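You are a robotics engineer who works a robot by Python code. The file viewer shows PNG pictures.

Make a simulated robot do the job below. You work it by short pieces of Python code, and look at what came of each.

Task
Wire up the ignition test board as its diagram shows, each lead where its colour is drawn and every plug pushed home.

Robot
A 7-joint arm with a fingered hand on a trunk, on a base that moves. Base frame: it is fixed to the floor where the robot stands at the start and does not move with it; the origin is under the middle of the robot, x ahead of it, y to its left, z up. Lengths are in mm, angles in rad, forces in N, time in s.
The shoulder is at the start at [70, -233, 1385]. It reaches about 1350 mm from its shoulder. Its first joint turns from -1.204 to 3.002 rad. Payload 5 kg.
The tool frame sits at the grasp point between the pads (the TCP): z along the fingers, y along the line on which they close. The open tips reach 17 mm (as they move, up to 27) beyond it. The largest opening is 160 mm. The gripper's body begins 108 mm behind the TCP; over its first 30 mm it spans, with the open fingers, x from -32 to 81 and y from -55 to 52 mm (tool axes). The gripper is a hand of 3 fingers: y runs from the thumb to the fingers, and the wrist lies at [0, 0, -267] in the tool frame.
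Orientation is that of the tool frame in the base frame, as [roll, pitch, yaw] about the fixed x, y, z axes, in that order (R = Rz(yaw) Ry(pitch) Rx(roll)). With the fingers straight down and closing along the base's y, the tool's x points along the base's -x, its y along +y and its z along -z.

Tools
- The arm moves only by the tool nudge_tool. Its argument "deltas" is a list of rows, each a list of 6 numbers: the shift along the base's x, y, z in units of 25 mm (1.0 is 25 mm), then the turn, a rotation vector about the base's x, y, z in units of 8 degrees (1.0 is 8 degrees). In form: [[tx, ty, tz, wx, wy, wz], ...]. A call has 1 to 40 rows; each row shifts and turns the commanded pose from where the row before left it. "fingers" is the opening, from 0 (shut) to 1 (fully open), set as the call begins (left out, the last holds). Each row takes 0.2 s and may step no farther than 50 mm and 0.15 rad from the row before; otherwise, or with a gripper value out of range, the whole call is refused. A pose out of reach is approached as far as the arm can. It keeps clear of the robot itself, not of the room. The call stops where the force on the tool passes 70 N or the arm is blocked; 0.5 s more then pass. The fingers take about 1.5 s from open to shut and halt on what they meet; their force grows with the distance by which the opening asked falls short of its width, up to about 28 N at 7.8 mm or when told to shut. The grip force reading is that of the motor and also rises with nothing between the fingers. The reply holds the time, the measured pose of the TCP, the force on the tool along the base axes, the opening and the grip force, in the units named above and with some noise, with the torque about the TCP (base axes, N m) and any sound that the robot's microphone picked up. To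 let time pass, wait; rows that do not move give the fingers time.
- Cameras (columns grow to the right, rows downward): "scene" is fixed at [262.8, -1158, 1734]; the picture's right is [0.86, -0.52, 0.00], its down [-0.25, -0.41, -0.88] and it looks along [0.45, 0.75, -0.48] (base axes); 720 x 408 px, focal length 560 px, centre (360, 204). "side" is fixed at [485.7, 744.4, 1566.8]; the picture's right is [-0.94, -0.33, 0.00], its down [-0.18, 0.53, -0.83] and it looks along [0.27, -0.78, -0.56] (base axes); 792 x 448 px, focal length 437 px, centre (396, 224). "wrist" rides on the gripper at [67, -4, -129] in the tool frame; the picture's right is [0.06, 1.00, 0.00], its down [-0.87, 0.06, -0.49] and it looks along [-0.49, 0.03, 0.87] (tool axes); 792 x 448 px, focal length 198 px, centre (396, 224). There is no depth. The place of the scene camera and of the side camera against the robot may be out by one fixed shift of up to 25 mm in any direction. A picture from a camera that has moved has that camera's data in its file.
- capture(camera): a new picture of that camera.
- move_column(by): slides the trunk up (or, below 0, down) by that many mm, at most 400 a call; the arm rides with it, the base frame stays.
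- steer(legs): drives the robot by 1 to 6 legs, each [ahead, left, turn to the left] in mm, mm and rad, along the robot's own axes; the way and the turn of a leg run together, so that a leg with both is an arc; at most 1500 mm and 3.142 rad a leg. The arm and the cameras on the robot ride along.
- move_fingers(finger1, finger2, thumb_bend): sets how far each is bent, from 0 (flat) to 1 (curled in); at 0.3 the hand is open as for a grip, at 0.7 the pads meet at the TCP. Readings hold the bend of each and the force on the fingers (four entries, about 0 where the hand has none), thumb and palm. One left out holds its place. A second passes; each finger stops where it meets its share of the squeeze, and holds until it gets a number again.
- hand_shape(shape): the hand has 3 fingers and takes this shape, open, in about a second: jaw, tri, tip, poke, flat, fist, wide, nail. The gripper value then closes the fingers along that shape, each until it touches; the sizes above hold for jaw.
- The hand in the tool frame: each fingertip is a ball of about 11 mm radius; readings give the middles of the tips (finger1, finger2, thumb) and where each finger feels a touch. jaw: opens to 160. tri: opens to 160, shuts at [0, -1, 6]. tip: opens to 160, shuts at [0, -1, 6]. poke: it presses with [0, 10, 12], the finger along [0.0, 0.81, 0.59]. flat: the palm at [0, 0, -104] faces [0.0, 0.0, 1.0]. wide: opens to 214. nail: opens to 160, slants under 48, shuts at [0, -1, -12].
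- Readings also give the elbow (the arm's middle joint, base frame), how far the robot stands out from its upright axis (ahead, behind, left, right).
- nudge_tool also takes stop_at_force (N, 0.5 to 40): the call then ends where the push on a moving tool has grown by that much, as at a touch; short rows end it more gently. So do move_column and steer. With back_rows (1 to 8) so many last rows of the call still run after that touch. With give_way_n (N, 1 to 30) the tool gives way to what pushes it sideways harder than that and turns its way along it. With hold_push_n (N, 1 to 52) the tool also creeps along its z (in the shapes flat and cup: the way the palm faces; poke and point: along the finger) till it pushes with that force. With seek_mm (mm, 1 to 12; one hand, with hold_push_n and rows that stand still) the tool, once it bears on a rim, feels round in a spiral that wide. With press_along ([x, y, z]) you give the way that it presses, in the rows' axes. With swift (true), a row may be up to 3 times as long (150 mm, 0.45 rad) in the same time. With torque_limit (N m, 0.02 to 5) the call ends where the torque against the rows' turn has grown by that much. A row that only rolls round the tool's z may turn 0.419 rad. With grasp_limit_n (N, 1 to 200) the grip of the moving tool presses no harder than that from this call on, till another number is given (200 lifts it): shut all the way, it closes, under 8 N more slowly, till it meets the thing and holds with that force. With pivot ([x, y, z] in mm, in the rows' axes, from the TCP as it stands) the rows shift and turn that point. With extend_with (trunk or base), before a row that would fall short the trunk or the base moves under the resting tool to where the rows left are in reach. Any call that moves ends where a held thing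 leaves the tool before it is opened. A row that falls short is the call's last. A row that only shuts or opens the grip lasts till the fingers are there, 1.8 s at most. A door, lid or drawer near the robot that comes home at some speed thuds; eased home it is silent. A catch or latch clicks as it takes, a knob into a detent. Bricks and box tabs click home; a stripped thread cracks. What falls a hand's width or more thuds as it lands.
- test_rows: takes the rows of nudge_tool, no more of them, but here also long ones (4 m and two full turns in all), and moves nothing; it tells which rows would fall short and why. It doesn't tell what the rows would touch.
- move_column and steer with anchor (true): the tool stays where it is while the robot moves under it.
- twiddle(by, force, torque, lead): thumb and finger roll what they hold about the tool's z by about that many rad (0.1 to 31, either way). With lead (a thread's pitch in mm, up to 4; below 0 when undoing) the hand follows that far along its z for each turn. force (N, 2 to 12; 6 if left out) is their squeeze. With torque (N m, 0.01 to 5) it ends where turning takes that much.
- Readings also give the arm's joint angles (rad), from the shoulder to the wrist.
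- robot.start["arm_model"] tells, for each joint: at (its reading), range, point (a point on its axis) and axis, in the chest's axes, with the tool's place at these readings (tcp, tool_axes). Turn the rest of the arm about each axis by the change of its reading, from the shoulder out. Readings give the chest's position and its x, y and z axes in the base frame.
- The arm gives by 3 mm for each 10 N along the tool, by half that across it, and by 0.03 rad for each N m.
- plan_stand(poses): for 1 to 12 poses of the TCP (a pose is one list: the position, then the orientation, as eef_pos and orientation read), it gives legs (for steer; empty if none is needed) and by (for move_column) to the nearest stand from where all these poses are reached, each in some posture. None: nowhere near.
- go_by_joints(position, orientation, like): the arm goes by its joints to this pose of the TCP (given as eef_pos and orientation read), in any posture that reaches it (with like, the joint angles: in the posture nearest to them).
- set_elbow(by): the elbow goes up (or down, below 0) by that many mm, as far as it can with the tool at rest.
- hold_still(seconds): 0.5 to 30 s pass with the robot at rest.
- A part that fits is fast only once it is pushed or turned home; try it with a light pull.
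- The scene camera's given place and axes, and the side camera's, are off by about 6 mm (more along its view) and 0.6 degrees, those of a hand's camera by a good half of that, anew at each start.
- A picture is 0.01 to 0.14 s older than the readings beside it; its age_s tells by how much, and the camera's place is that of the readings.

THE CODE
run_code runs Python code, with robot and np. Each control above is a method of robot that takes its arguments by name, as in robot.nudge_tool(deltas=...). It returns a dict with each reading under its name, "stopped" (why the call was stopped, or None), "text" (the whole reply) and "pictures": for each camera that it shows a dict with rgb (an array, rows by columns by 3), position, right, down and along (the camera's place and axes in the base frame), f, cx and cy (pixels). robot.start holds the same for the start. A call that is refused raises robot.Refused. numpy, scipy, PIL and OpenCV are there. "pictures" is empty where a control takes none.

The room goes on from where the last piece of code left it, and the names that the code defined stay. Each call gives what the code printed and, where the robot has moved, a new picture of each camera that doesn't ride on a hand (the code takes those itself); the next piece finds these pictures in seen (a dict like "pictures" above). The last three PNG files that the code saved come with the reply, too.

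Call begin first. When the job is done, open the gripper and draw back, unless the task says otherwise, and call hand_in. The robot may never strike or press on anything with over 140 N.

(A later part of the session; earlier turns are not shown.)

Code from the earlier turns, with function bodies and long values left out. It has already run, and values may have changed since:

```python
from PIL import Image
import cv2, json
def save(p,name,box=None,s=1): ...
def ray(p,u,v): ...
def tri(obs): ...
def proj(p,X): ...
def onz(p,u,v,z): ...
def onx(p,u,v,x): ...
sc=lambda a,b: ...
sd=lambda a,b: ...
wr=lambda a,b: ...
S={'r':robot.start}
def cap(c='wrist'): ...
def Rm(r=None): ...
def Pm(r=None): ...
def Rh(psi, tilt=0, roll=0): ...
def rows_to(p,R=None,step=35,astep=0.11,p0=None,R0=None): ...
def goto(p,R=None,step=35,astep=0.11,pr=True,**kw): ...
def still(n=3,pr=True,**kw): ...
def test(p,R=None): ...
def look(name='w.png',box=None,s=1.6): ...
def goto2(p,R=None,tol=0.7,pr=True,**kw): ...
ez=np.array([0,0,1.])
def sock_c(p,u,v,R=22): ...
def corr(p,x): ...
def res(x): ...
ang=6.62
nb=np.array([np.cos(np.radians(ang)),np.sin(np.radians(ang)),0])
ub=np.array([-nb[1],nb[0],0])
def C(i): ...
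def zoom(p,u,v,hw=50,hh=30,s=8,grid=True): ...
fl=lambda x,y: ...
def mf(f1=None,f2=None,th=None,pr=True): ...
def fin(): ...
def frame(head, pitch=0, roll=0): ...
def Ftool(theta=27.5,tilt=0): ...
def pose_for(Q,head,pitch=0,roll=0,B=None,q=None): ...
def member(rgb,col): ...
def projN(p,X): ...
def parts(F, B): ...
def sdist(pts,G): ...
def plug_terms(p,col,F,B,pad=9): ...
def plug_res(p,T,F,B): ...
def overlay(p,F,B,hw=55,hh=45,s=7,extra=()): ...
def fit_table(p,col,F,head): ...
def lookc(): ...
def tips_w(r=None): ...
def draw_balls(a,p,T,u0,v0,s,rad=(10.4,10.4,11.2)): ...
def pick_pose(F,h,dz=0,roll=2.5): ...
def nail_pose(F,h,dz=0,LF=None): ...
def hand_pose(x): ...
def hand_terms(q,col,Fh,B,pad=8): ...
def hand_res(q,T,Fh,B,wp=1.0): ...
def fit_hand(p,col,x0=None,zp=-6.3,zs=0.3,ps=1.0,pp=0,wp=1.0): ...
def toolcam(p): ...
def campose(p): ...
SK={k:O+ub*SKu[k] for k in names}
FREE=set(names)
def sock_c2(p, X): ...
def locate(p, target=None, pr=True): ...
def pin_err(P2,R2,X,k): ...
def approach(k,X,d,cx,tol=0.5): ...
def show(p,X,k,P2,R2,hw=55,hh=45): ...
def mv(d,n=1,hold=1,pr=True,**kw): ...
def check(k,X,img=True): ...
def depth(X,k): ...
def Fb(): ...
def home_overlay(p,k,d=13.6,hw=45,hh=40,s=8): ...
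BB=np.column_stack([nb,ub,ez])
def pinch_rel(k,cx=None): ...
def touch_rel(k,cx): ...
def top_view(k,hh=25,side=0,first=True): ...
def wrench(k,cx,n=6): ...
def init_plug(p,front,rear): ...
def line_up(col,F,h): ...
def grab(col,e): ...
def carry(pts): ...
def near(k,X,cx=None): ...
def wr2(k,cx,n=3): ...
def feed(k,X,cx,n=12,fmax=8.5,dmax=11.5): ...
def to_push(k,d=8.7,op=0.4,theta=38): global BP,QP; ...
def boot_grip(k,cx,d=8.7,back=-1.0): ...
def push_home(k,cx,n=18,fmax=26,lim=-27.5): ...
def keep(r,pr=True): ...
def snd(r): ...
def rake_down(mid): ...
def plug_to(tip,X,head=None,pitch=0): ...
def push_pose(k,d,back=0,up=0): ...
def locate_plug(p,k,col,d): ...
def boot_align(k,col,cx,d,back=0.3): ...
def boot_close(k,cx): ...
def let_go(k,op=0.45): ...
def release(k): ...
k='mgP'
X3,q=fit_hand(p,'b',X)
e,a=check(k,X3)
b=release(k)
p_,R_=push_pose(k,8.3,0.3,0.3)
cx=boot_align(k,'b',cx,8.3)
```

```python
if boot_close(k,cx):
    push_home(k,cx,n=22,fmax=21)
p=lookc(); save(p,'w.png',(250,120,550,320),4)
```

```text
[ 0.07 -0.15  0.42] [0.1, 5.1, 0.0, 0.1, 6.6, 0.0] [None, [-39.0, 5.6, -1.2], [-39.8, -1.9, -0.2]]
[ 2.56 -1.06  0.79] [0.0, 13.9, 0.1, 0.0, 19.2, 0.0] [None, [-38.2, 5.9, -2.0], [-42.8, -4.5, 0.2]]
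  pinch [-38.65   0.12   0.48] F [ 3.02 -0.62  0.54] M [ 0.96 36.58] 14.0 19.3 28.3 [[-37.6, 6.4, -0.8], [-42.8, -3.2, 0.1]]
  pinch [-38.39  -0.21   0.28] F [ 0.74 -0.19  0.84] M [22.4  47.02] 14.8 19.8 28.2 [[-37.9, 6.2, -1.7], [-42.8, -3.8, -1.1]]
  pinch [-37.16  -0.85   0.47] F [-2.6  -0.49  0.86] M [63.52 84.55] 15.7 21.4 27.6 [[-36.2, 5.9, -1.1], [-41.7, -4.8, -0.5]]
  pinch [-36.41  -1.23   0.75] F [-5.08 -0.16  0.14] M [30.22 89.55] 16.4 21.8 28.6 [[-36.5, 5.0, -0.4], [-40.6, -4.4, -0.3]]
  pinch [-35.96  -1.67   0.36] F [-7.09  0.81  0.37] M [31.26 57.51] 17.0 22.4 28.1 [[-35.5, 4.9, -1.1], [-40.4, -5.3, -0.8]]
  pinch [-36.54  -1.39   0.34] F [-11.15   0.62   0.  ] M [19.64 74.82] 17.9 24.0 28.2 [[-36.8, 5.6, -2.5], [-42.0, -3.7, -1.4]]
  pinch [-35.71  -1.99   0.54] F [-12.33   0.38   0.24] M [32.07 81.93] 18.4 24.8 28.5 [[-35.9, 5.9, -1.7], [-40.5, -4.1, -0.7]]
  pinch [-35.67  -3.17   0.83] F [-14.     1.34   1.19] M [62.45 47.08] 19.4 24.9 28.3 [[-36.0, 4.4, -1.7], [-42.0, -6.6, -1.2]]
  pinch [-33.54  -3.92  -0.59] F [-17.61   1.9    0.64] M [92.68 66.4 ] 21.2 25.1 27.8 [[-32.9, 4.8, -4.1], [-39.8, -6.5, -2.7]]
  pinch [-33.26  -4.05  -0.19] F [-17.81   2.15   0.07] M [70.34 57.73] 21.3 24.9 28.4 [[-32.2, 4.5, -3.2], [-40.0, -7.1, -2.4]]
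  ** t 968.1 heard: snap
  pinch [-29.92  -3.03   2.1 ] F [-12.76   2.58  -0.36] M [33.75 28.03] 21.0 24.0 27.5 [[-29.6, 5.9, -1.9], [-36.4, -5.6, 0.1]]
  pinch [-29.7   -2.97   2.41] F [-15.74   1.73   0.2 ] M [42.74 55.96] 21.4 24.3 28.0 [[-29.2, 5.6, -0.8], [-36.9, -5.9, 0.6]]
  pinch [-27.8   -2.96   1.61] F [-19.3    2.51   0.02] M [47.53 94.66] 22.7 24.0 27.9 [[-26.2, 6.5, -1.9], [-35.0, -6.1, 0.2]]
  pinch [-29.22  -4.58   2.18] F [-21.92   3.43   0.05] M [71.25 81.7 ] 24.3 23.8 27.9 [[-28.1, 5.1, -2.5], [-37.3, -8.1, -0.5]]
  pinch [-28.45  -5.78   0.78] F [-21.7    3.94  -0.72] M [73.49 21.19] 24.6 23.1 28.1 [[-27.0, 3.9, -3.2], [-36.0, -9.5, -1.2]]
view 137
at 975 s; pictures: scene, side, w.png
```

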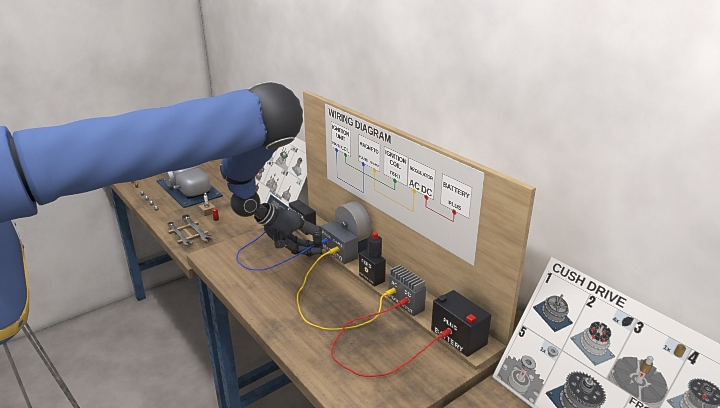

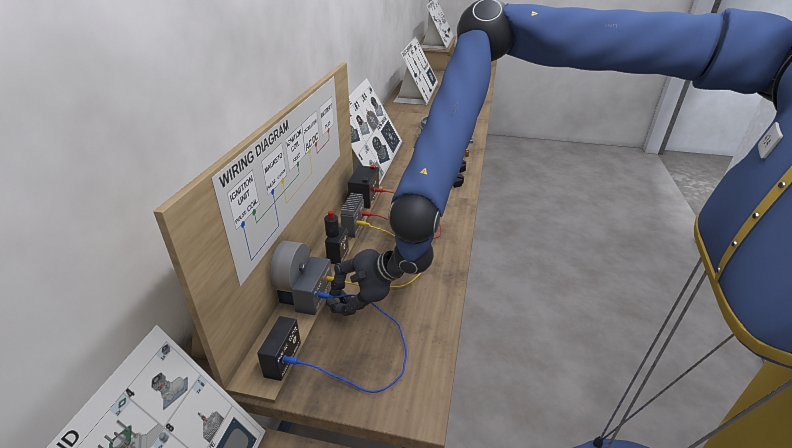

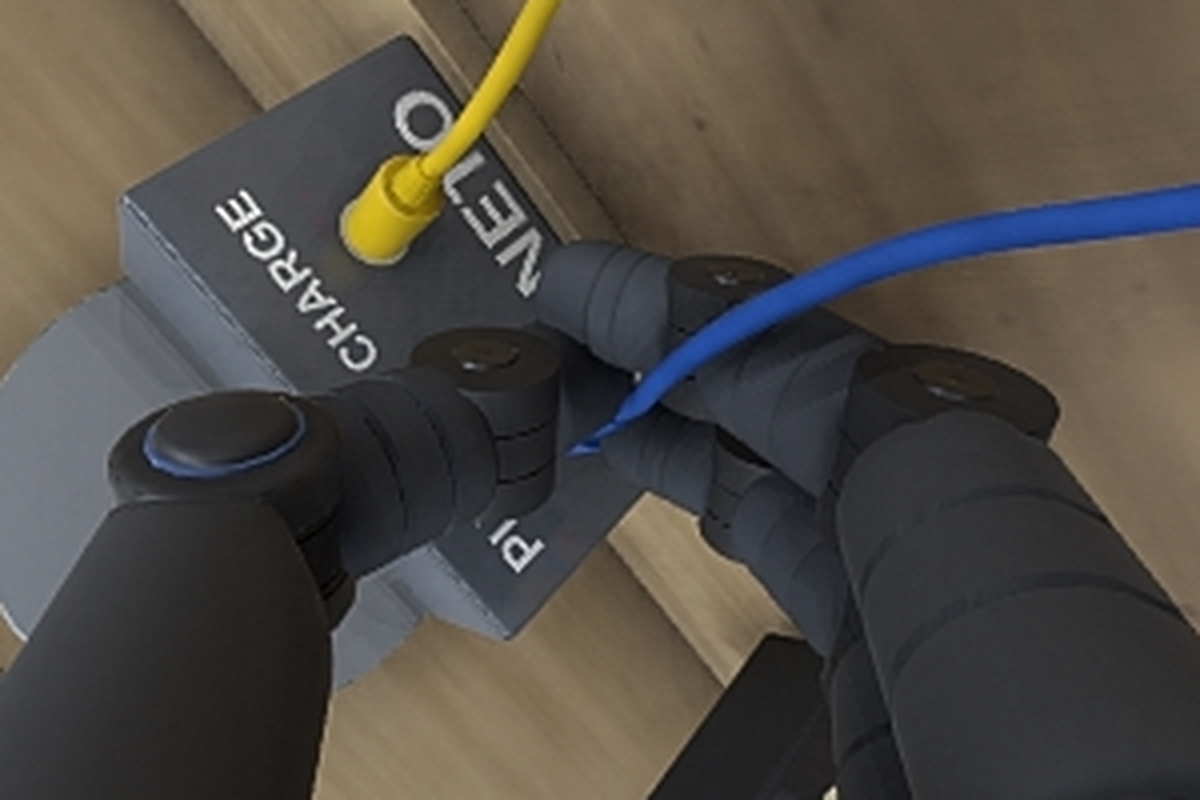

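```python
f=Fb(); mv([max(-8,f[0]/3.0),4.0,0],3,2); print(Fb())
still(4,False,fingers=0.15); print(Fb())
mv([-9,1,1],2,0,pr=False)
still(4,False,fingers=0.45); print(Fb()); fin()
print((tips_w()-SK[k])@BB)
p=lookc(); save(p,'w.png',None,1.6)
Image.fromarray(home_overlay(p,k,13.6,90,70,6)).save('m.png')
```

```text
t 976.1 pos [869.0, 82.9, 872.2] ori [-2.406, 0.384, -2.096] F [-8.1, -1.0, -0.1] w 0.0 gf 27.9 stop None
[-7.76  0.79 -0.14]
[-0.1   0.62 -0.01]
[-0.07 -0.01 -0.04]
  bend [0.52, 0.52, 0.52] tips [[15.0, 46.6, 6.7], [-15.2, 45.5, 5.7], [0.0, -47.6, 4.6]] ff [0.0, 0.1, 0.0, 0.0, 0.1, 0.0] gf 0.1 F [-0.07, -0.02, -0.04] {}
[[-69.09   8.8  -34.12]
 [-52.51  30.65 -21.38]
 [-20.78 -40.63  31.65]]
view 138
at 981 s; pictures: scene, side, w.png, m.png
```

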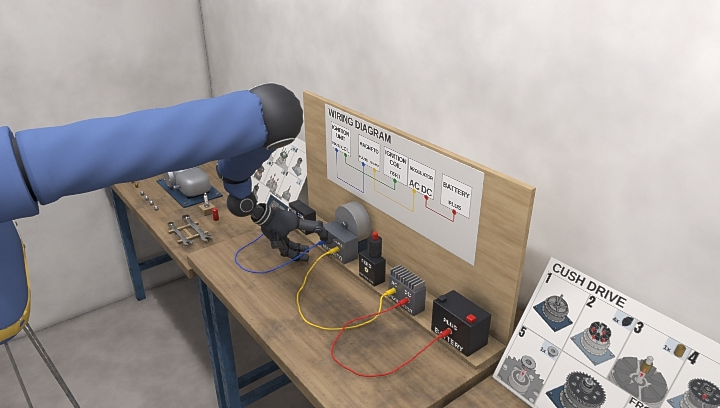

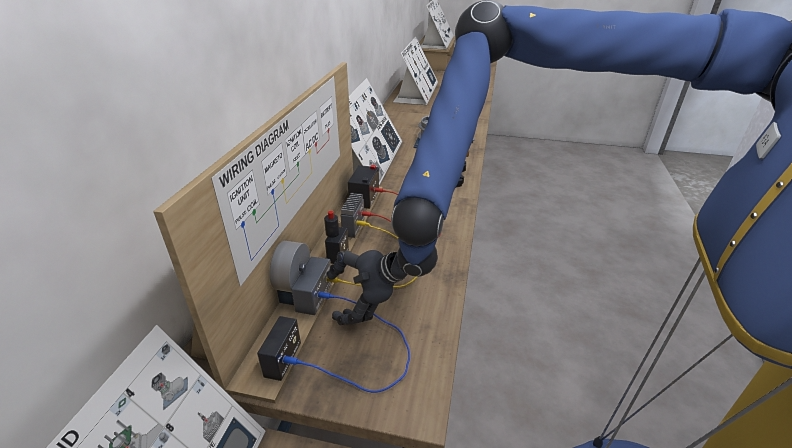

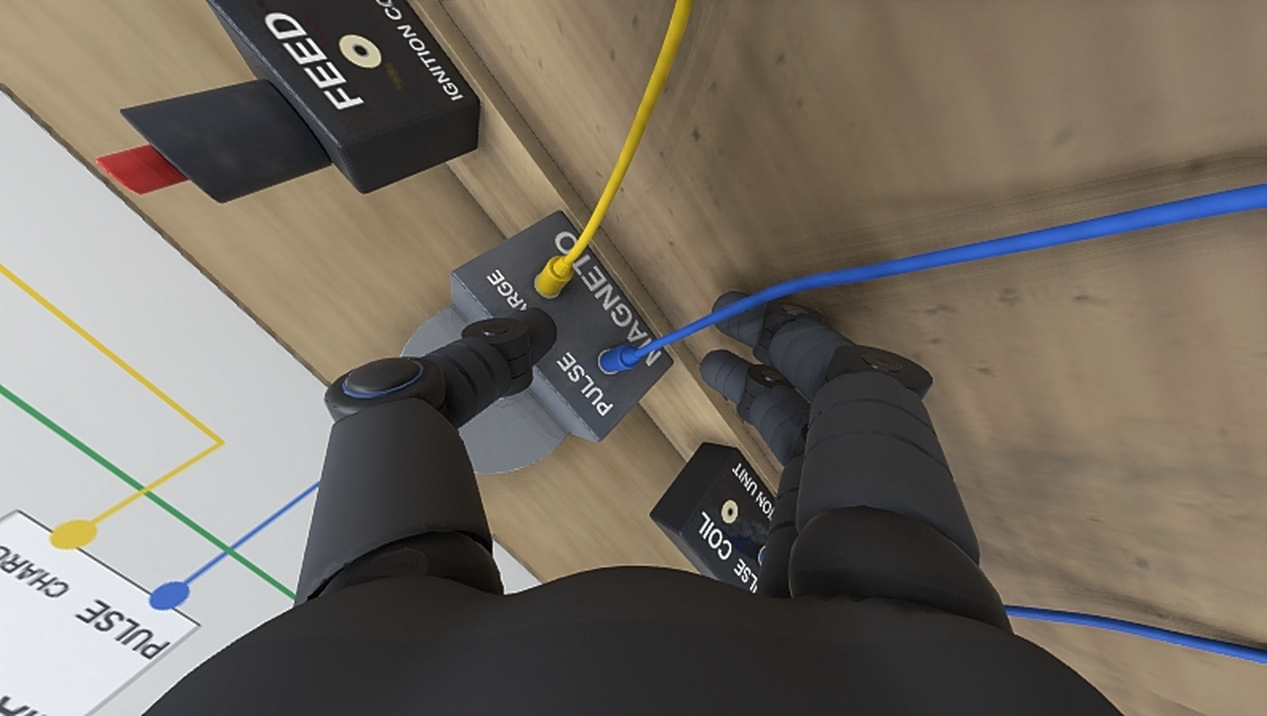

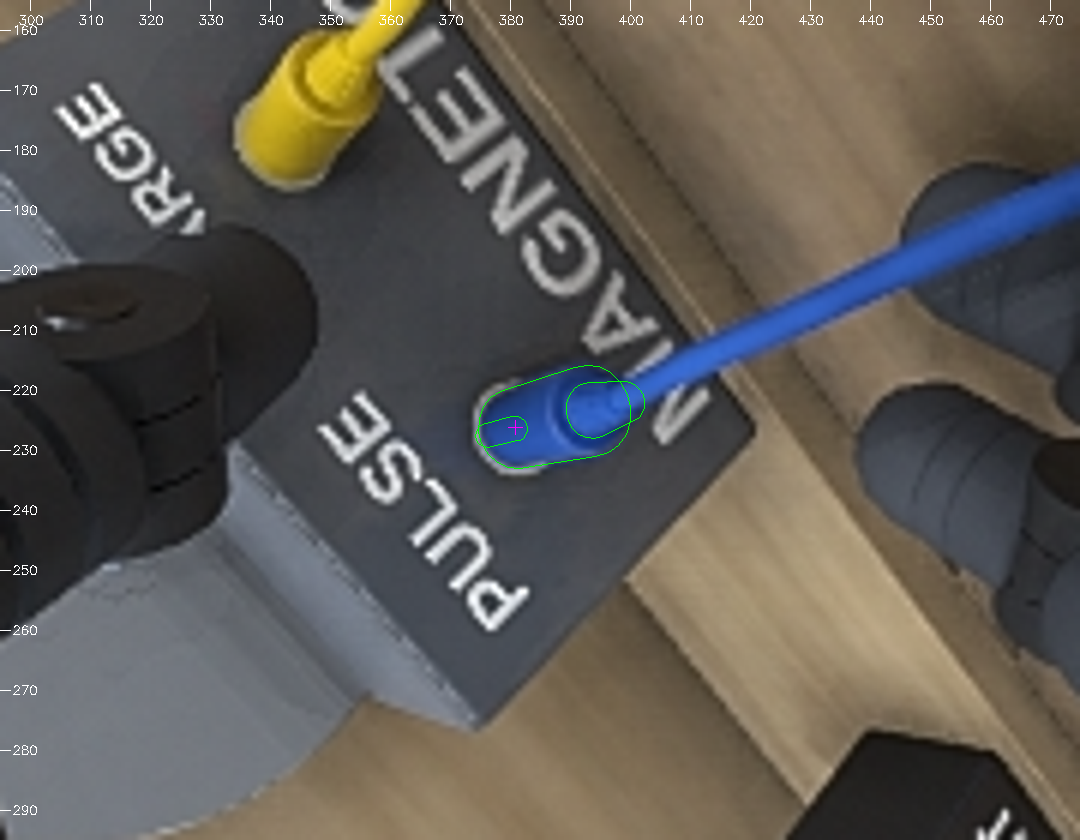

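```python
mv([-4,20,8],3,0,stop_at_force=4); mv([-6,10,35],4,0,stop_at_force=4)
p=lookc(); save(p,'m.png',None,1.4)
mv([-30,0,45],5,1,stop_at_force=4)
p=lookc(); save(p,'w.png',None,1.6)
```

```text
t 982.2 pos [855.4, 104.0, 880.2] ori [-2.404, 0.386, -2.1] F [-0.7, -0.6, -0.8] w 71.5 gf 0.0 stop None
t 984.0 pos [847.6, 114.0, 918.0] ori [-2.404, 0.388, -2.1] F [0.2, -0.5, -0.6] w 71.5 gf 0.0 stop None
view 139
t 987.5 pos [818.2, 109.5, 962.0] ori [-2.404, 0.384, -2.099] F [-1.1, -1.0, 0.4] w 71.5 gf 0.1 stop None
view 140
at 987 s; pictures: scene, side, m.png, w.png
```

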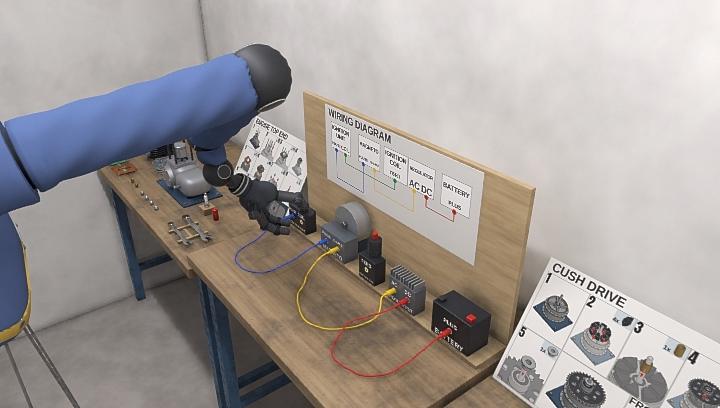

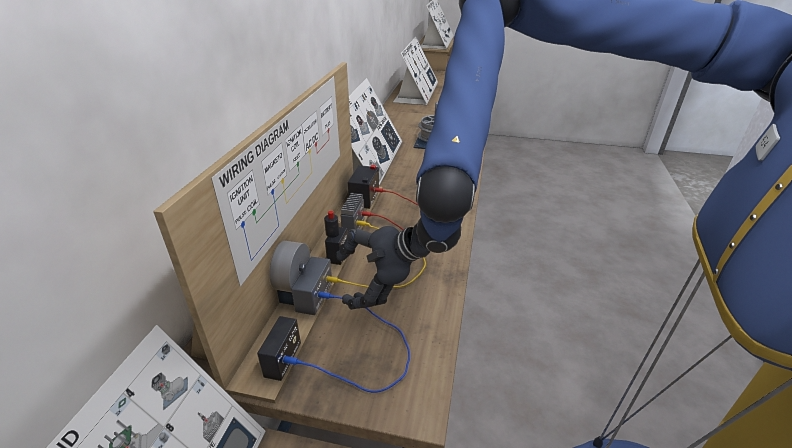

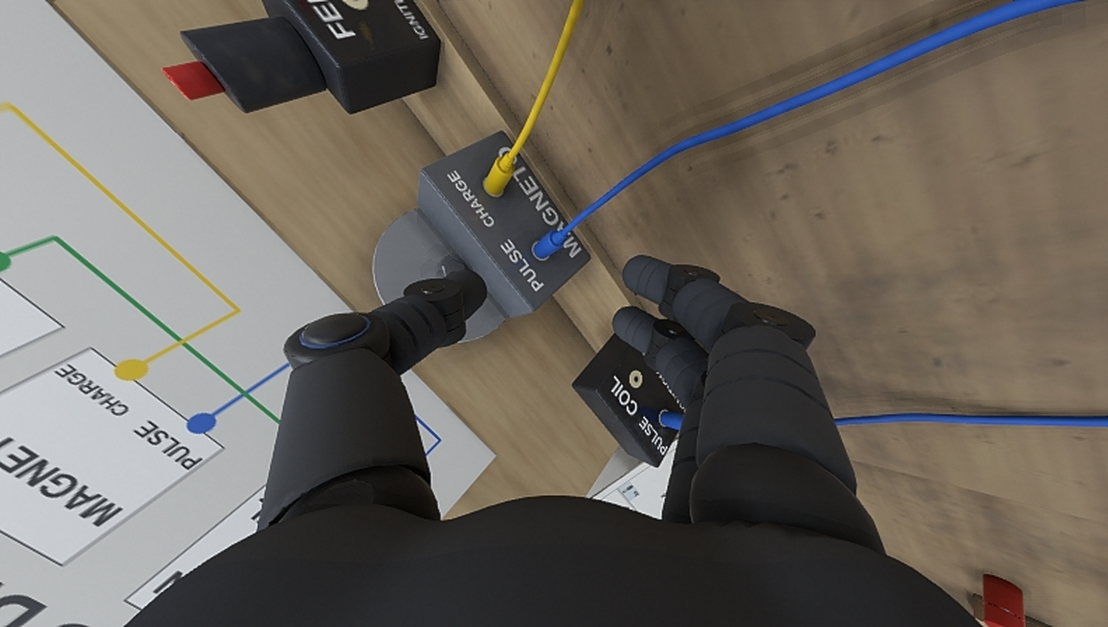

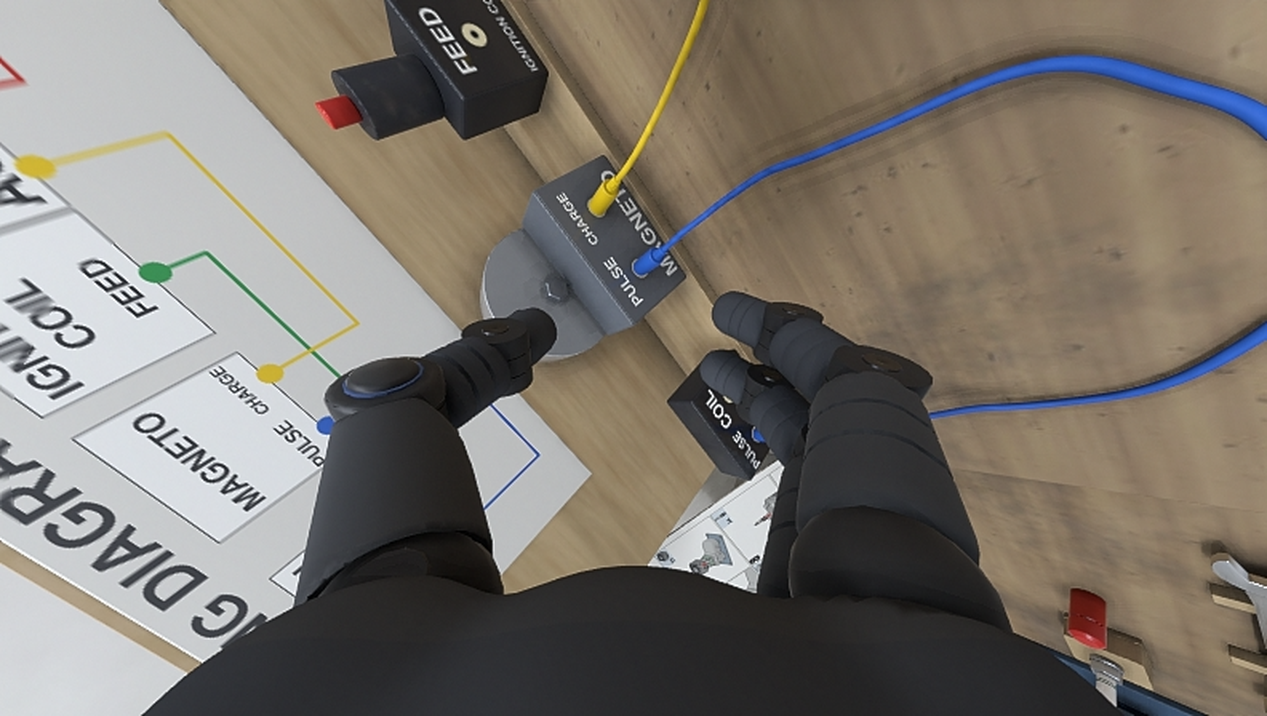

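```python
goto(SK['mgP']-nb*140+ez*120,Rh(ang+30),pr=False)
still(3,False,fingers=0.6)
pm=SK['mgP']-nb*130+ez*110
goto(pm,Rh(ang+90),pr=False); goto(pm,Rh(ang+140),pr=False); goto(pm,Rh(ang+180))
for kk in ['iuP','mgP','AC','plus']:
    test(SK[kk]-nb*72+ez*45,Rh(ang+180))
print(S['r']['joint angles'])
```

```text
t 997.3 pos [775.6, 83.1, 978.6] ori [-3.141, -0.002, 0.118] F [0.1, 0.1, -0.2] w 94.8 gf 0.0 stop None
every row is in reach
fingertips at the last pose, as now bent (base frame): [[835.0, 220.0, 908.0], [805.0, 216.0, 909.0], [806.0, 335.0, 910.0]]
every row is in reach
fingertips at the last pose, as now bent (base frame): [[856.0, 33.0, 908.0], [827.0, 30.0, 909.0], [828.0, 148.0, 910.0]]
every row is in reach
fingertips at the last pose, as now bent (base frame): [[891.0, -267.0, 908.0], [861.0, -271.0, 909.0], [863.0, -152.0, 910.0]]
every row is in reach
fingertips at the last pose, as now bent (base frame): [[914.0, -462.0, 908.0], [884.0, -465.0, 909.0], [885.0, -346.0, 910.0]]
[1.936, 0.082, -2.22, 1.618, -0.941, 0.328, -1.737]
at 997 s; pictures: scene, side
```

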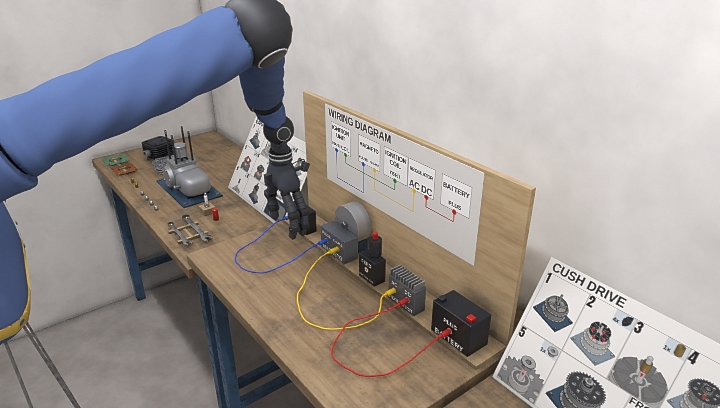

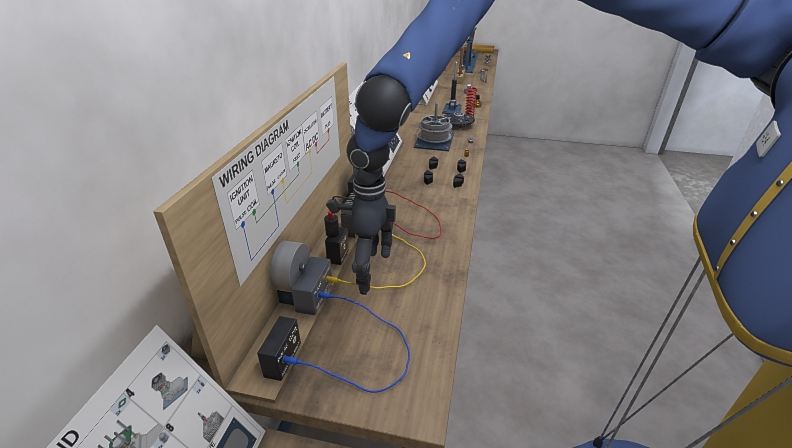

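```python
ims=[]; TV={}
R_=Rh(ang+180)
for kk in ['iuP','mgP','mgC','AC','DC','plus']:
    goto(SK[kk]-nb*100+ez*70,R_,pr=False)
    r=goto2(SK[kk]-nb*73+ez*38,R_,tol=1.5,pr=False); still(3,False)
    print(kk,Fb(),S['r']['finger forces'])
    p=lookc(); TV[kk]=p
    u,v=proj(p,SK[kk]); a=zoom(p,u,v+12,32,36,7,grid=False); a=(255*(a/255.)**0.7).astype(np.uint8).copy()
    cv2.putText(a,kk,(8,28),0,0.9,(0,255,0),2); ims.append(a)
    goto(SK[kk]-nb*100+ez*70,R_,pr=False)
Image.fromarray(np.vstack([np.hstack(ims[:3]),np.hstack(ims[3:])])).save('m.png')
```

```text
iuP [0.22 0.18 0.24] [0.1, 0.1, 0.0, 0.1, 0.0, 0.1]
view 141
mgP [ 0.21 -0.04  0.1 ] [0.0, 0.1, 0.0, 0.0, 0.0, 0.0]
view 142
mgC [-0.19  0.11  0.26] [0.0, 0.0, 0.0, 0.0, 0.1, 0.0]
view 143
AC [-0.   -0.04  0.05] [0.0, 0.0, 0.0, 0.1, 0.0, 0.1]
view 144
DC [ 0.41 -0.11  0.23] [0.0, 0.1, 0.1, 0.0, 0.0, 0.1]
view 145
plus [ 0.13  0.13 -0.21] [0.1, 0.0, 0.1, 0.0, 0.0, 0.0]
view 146
at 1028 s; pictures: scene, side, m.png
```

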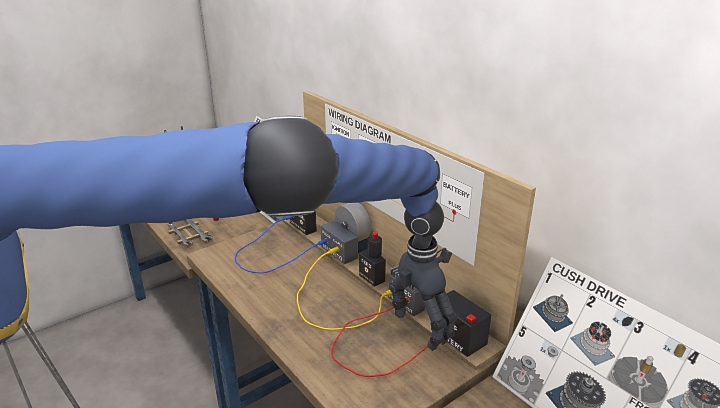

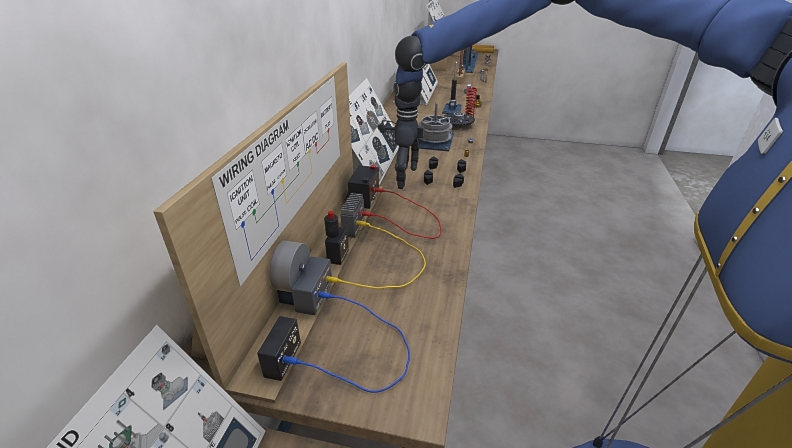

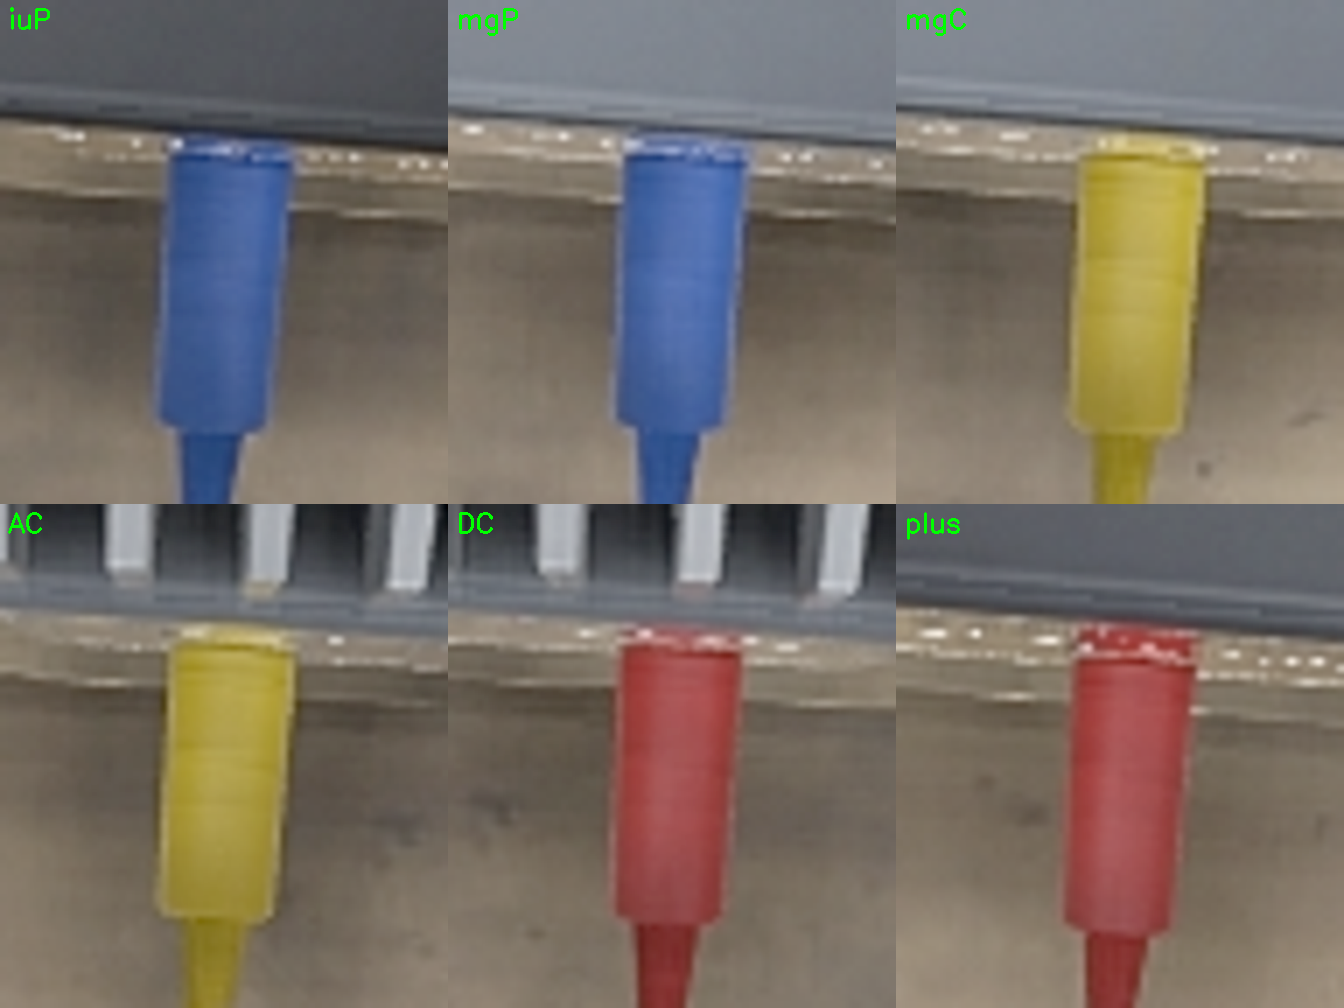

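```python
def ray(p,u,v):
    d=np.array(p['along'])+np.array(p['right'])*(u-p['cx'])/p['f']+np.array(p['down'])*(v-p['cy'])/p['f']; return np.array(p['position']),d/np.linalg.norm(d)
def tri2(a,b):
    A=np.zeros((3,3));B=np.zeros(3)
    for o,d in (a,b):
        M=np.eye(3)-np.outer(d,d);A+=M;B+=M@o
    return np.linalg.solve(A,B)
sc,sd=seen['scene'],seen['side']
print(tri2(ray(sc,535,187),ray(sd,346,63)),tri2(ray(sc,304,92),ray(sd,157,209)))
goto(np.array([780,-300,1100.]),Rh(ang+180)); still(2,False,fingers=1.0); still(4,False)
p=lookc(); save(p,'w.png',None,1.6)
save(seen['scene'],'s.png',None,2); save(seen['side'],'m.png',None,2)
```

```text
[1071.6  -487.86 1228.26] [ 980.17  353.32 1221.34]
t 1029.9 pos [780.3, -301.3, 1100.0] ori [3.139, 0.001, 0.116] F [0.4, -0.3, 0.3] w 94.9 gf 0.1 stop None
view 147
at 1032 s; pictures: scene, side, w.png, s.png, m.png
```

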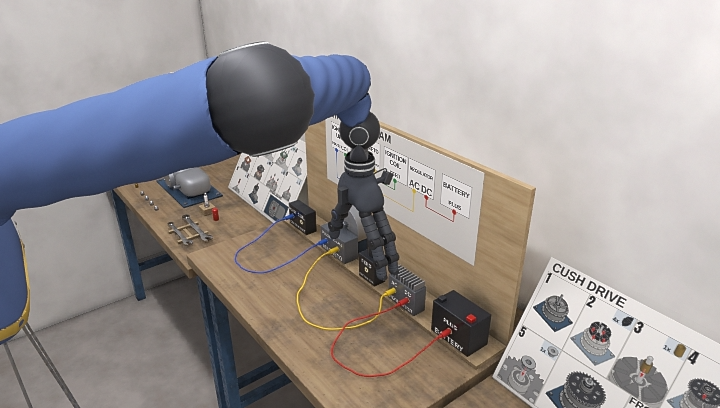

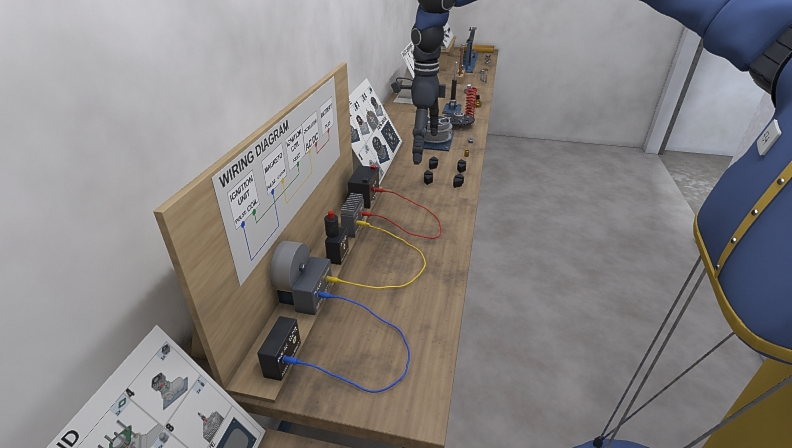

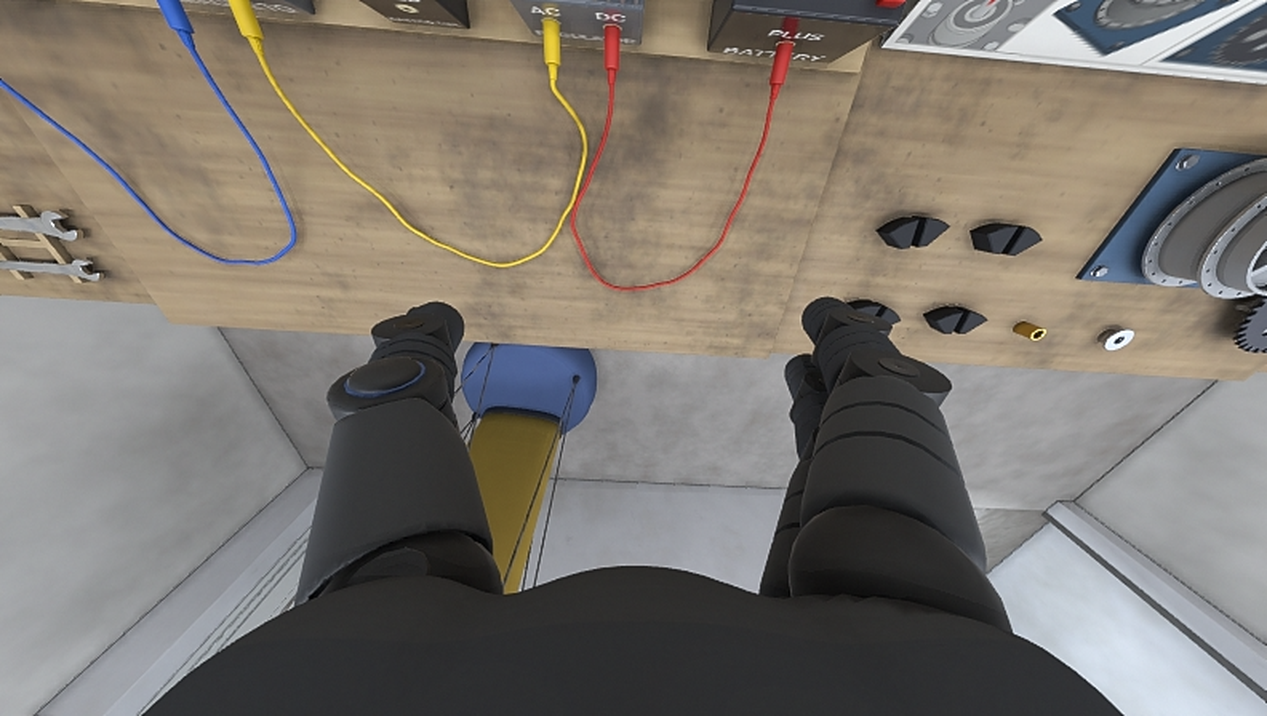

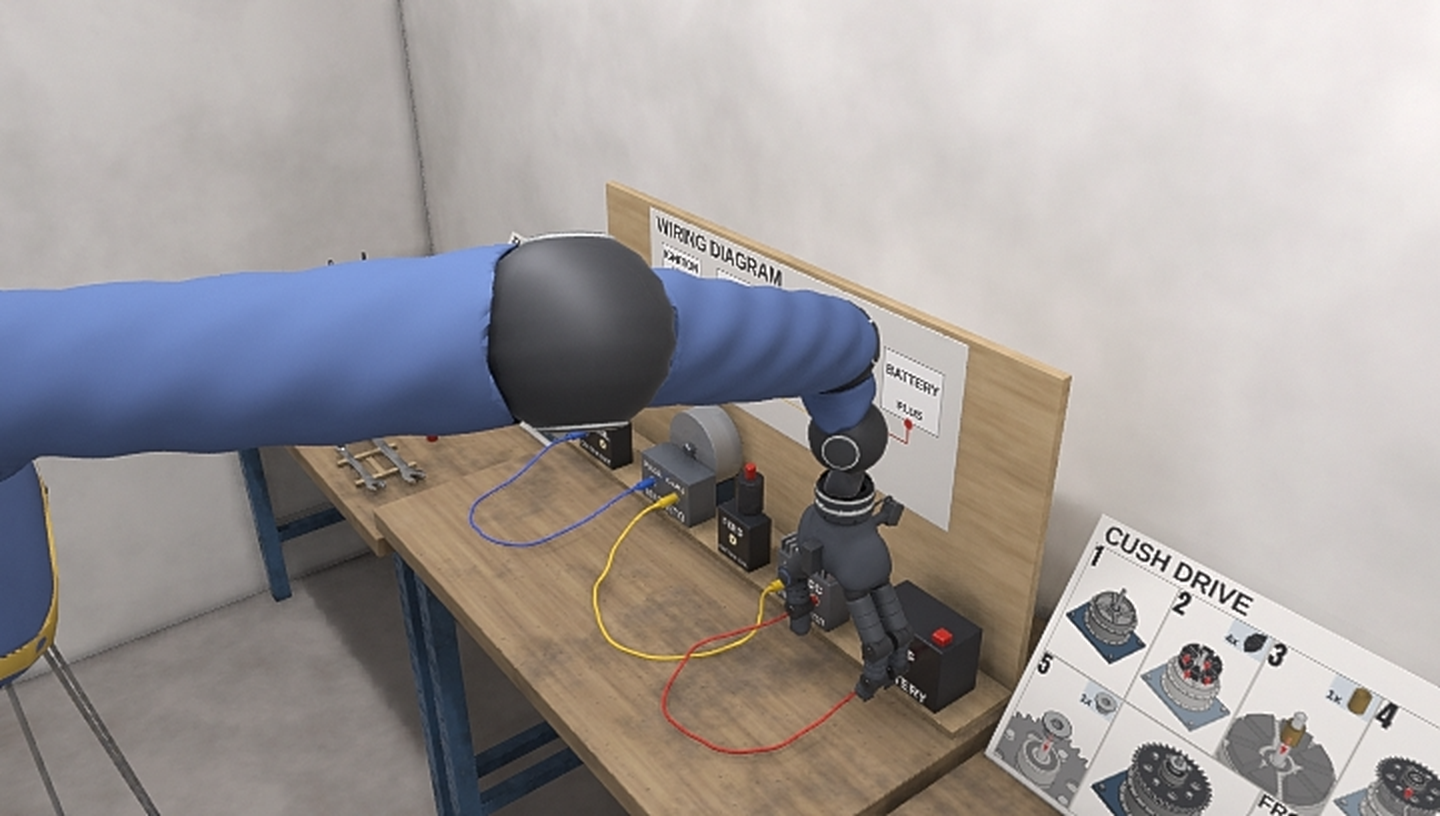

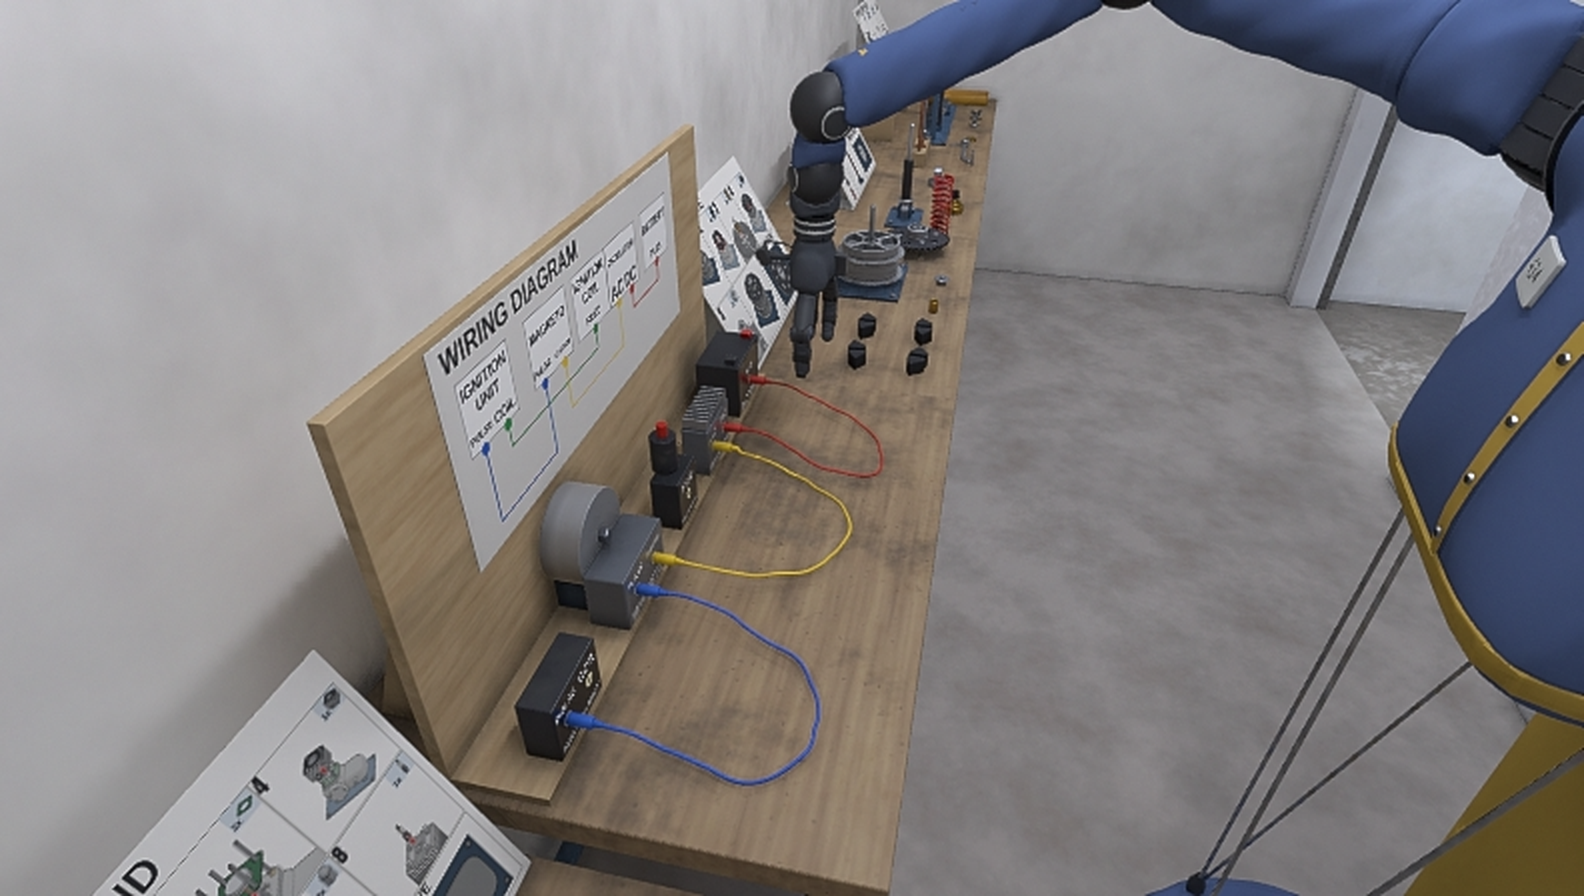

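```python
top=np.array([1026,-67,1225.])
test(top-nb*120+ez*70,Rh(ang+180))
goto(np.array([820,-100,1295.]),Rh(ang+180),pr=False)
goto(top-nb*85+ez*70,Rh(ang+180),stop_at_force=4); still(2,False)
p=lookc(); save(p,'w.png',None,1.6); print(p['position'],S['r']['elbow'])
```

```text
every row is in reach
fingertips at the last pose, as now bent (base frame): [[933.0, -166.0, 1290.0], [904.0, -170.0, 1290.0], [897.0, 13.0, 1292.0]]
t 1040.8 pos [940.5, -75.2, 1294.4] ori [3.141, 0.004, 0.118] F [1.4, 0.0, -0.1] w 160.1 gf 0.1 stop None
view 148
[1006.4   -62.82 1425.21] [544.4, -284.1, 1686.6]
at 1041 s; pictures: scene, side, w.png
```

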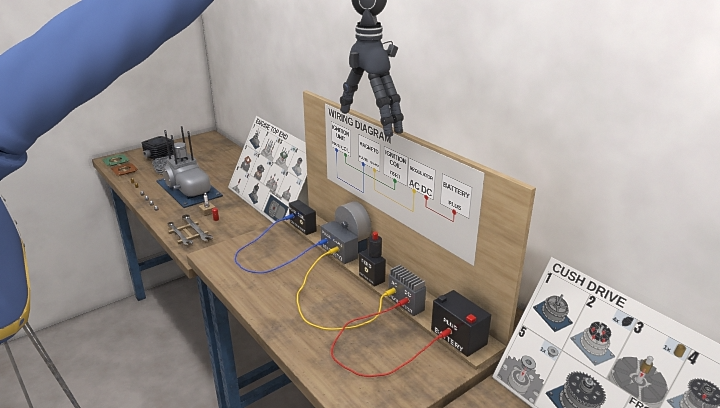

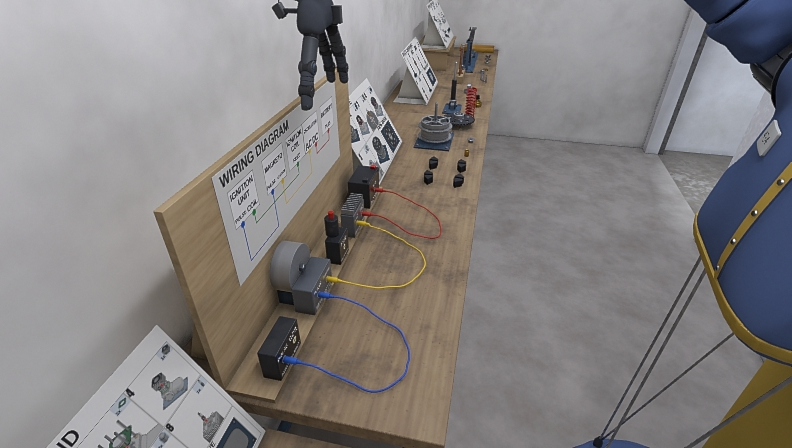

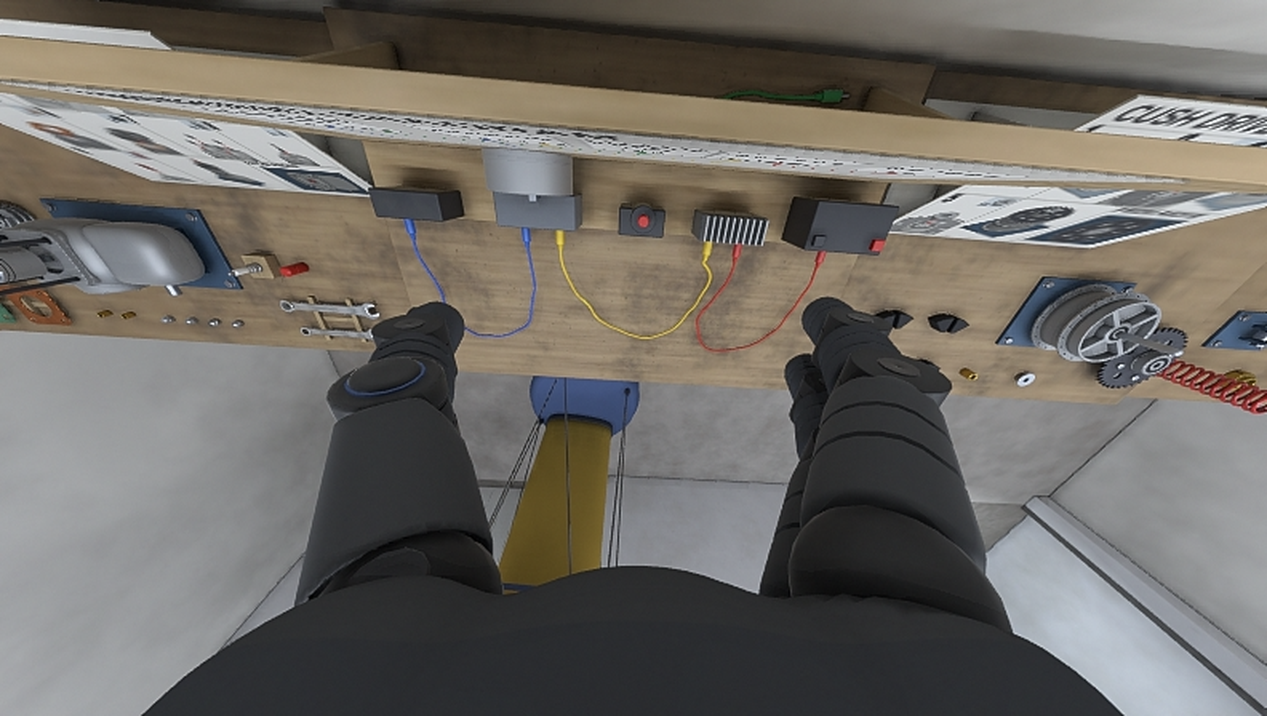

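```python
O=np.array([top[0],top[1],819.])
def bc(w): return (np.array(w)-O)@BB
print(BB)
for nm,(u,v) in dict(back_l=(325,7),back_r=(936,65),plug=(833,96),brace_r=(873,87),brace_l=(396,43)).items():
    print(nm,bc(onz(p,u/1.6,v/1.6,819)))
for nm,(u,v) in dict(tb=(633,91),tf=(633,128)).items(): print(nm,bc(onz(p,u/1.6,v/1.6,1225)))
for nm,(u,v) in dict(fl=(700,12),fl2=(1000,45)).items(): print(nm,bc(onz(p,u/1.6,v/1.6,0)))
print({k_:bc(SK[k_]) for k_ in SK})
goto(top-nb*20-ub*200+ez*70,Rh(ang+180),stop_at_force=4); still(2,False)
p=lookc(); save(p,'w.png',None,1.6); print(bc(p['position']),S['r']['elbow'])
a=np.array(Image.fromarray(p['rgb']).crop((200,20,620,160)).resize((1470,490),Image.BICUBIC)); Image.fromarray((255*(a/255.)**0.6).astype(np.uint8)).save('m.png')
```

```text
[[ 0.99 -0.12  0.  ]
 [ 0.12  0.99  0.  ]
 [ 0.    0.    1.  ]]
back_l [149.04 434.19   0.  ]
back_r [ 150.2  -419.13    0.  ]
plug [ 105.72 -284.37    0.  ]
brace_r [ 120.03 -339.44    0.  ]
brace_l [119.34 349.63   0.  ]
tb [ 17.17   9.05 406.  ]
tf [  2.44   8.03 406.  ]
fl [ 448.48 -174.22 -819.  ]
fl2 [  441.73 -1178.36  -819.  ]
{'iuP': array([-100.29,  365.16,   50.05]), 'iuC': array([-100.29,  314.61,   50.05]), 'mgP': array([-100.29,  177.38,   50.05]), 'mgC': array([-100.29,  121.63,   50.05]), 'feed': array([-100.29,  -10.69,   50.05]), 'AC': array([-100.29, -125.13,   50.05]), 'DC': array([-100.29, -175.2 ,   50.05]), 'plus': array([-100.29, -320.56,   50.05])}
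t 1050.9 pos [1029.4, -267.5, 1297.3] ori [3.141, 0.004, 0.118] F [-0.1, 0.4, -0.9] w 160.1 gf 0.0 stop None
view 149
[  48.09 -194.56  608.41] [575.4, -282.8, 1625.9]
at 1051 s; pictures: scene, side, w.png, m.png
```

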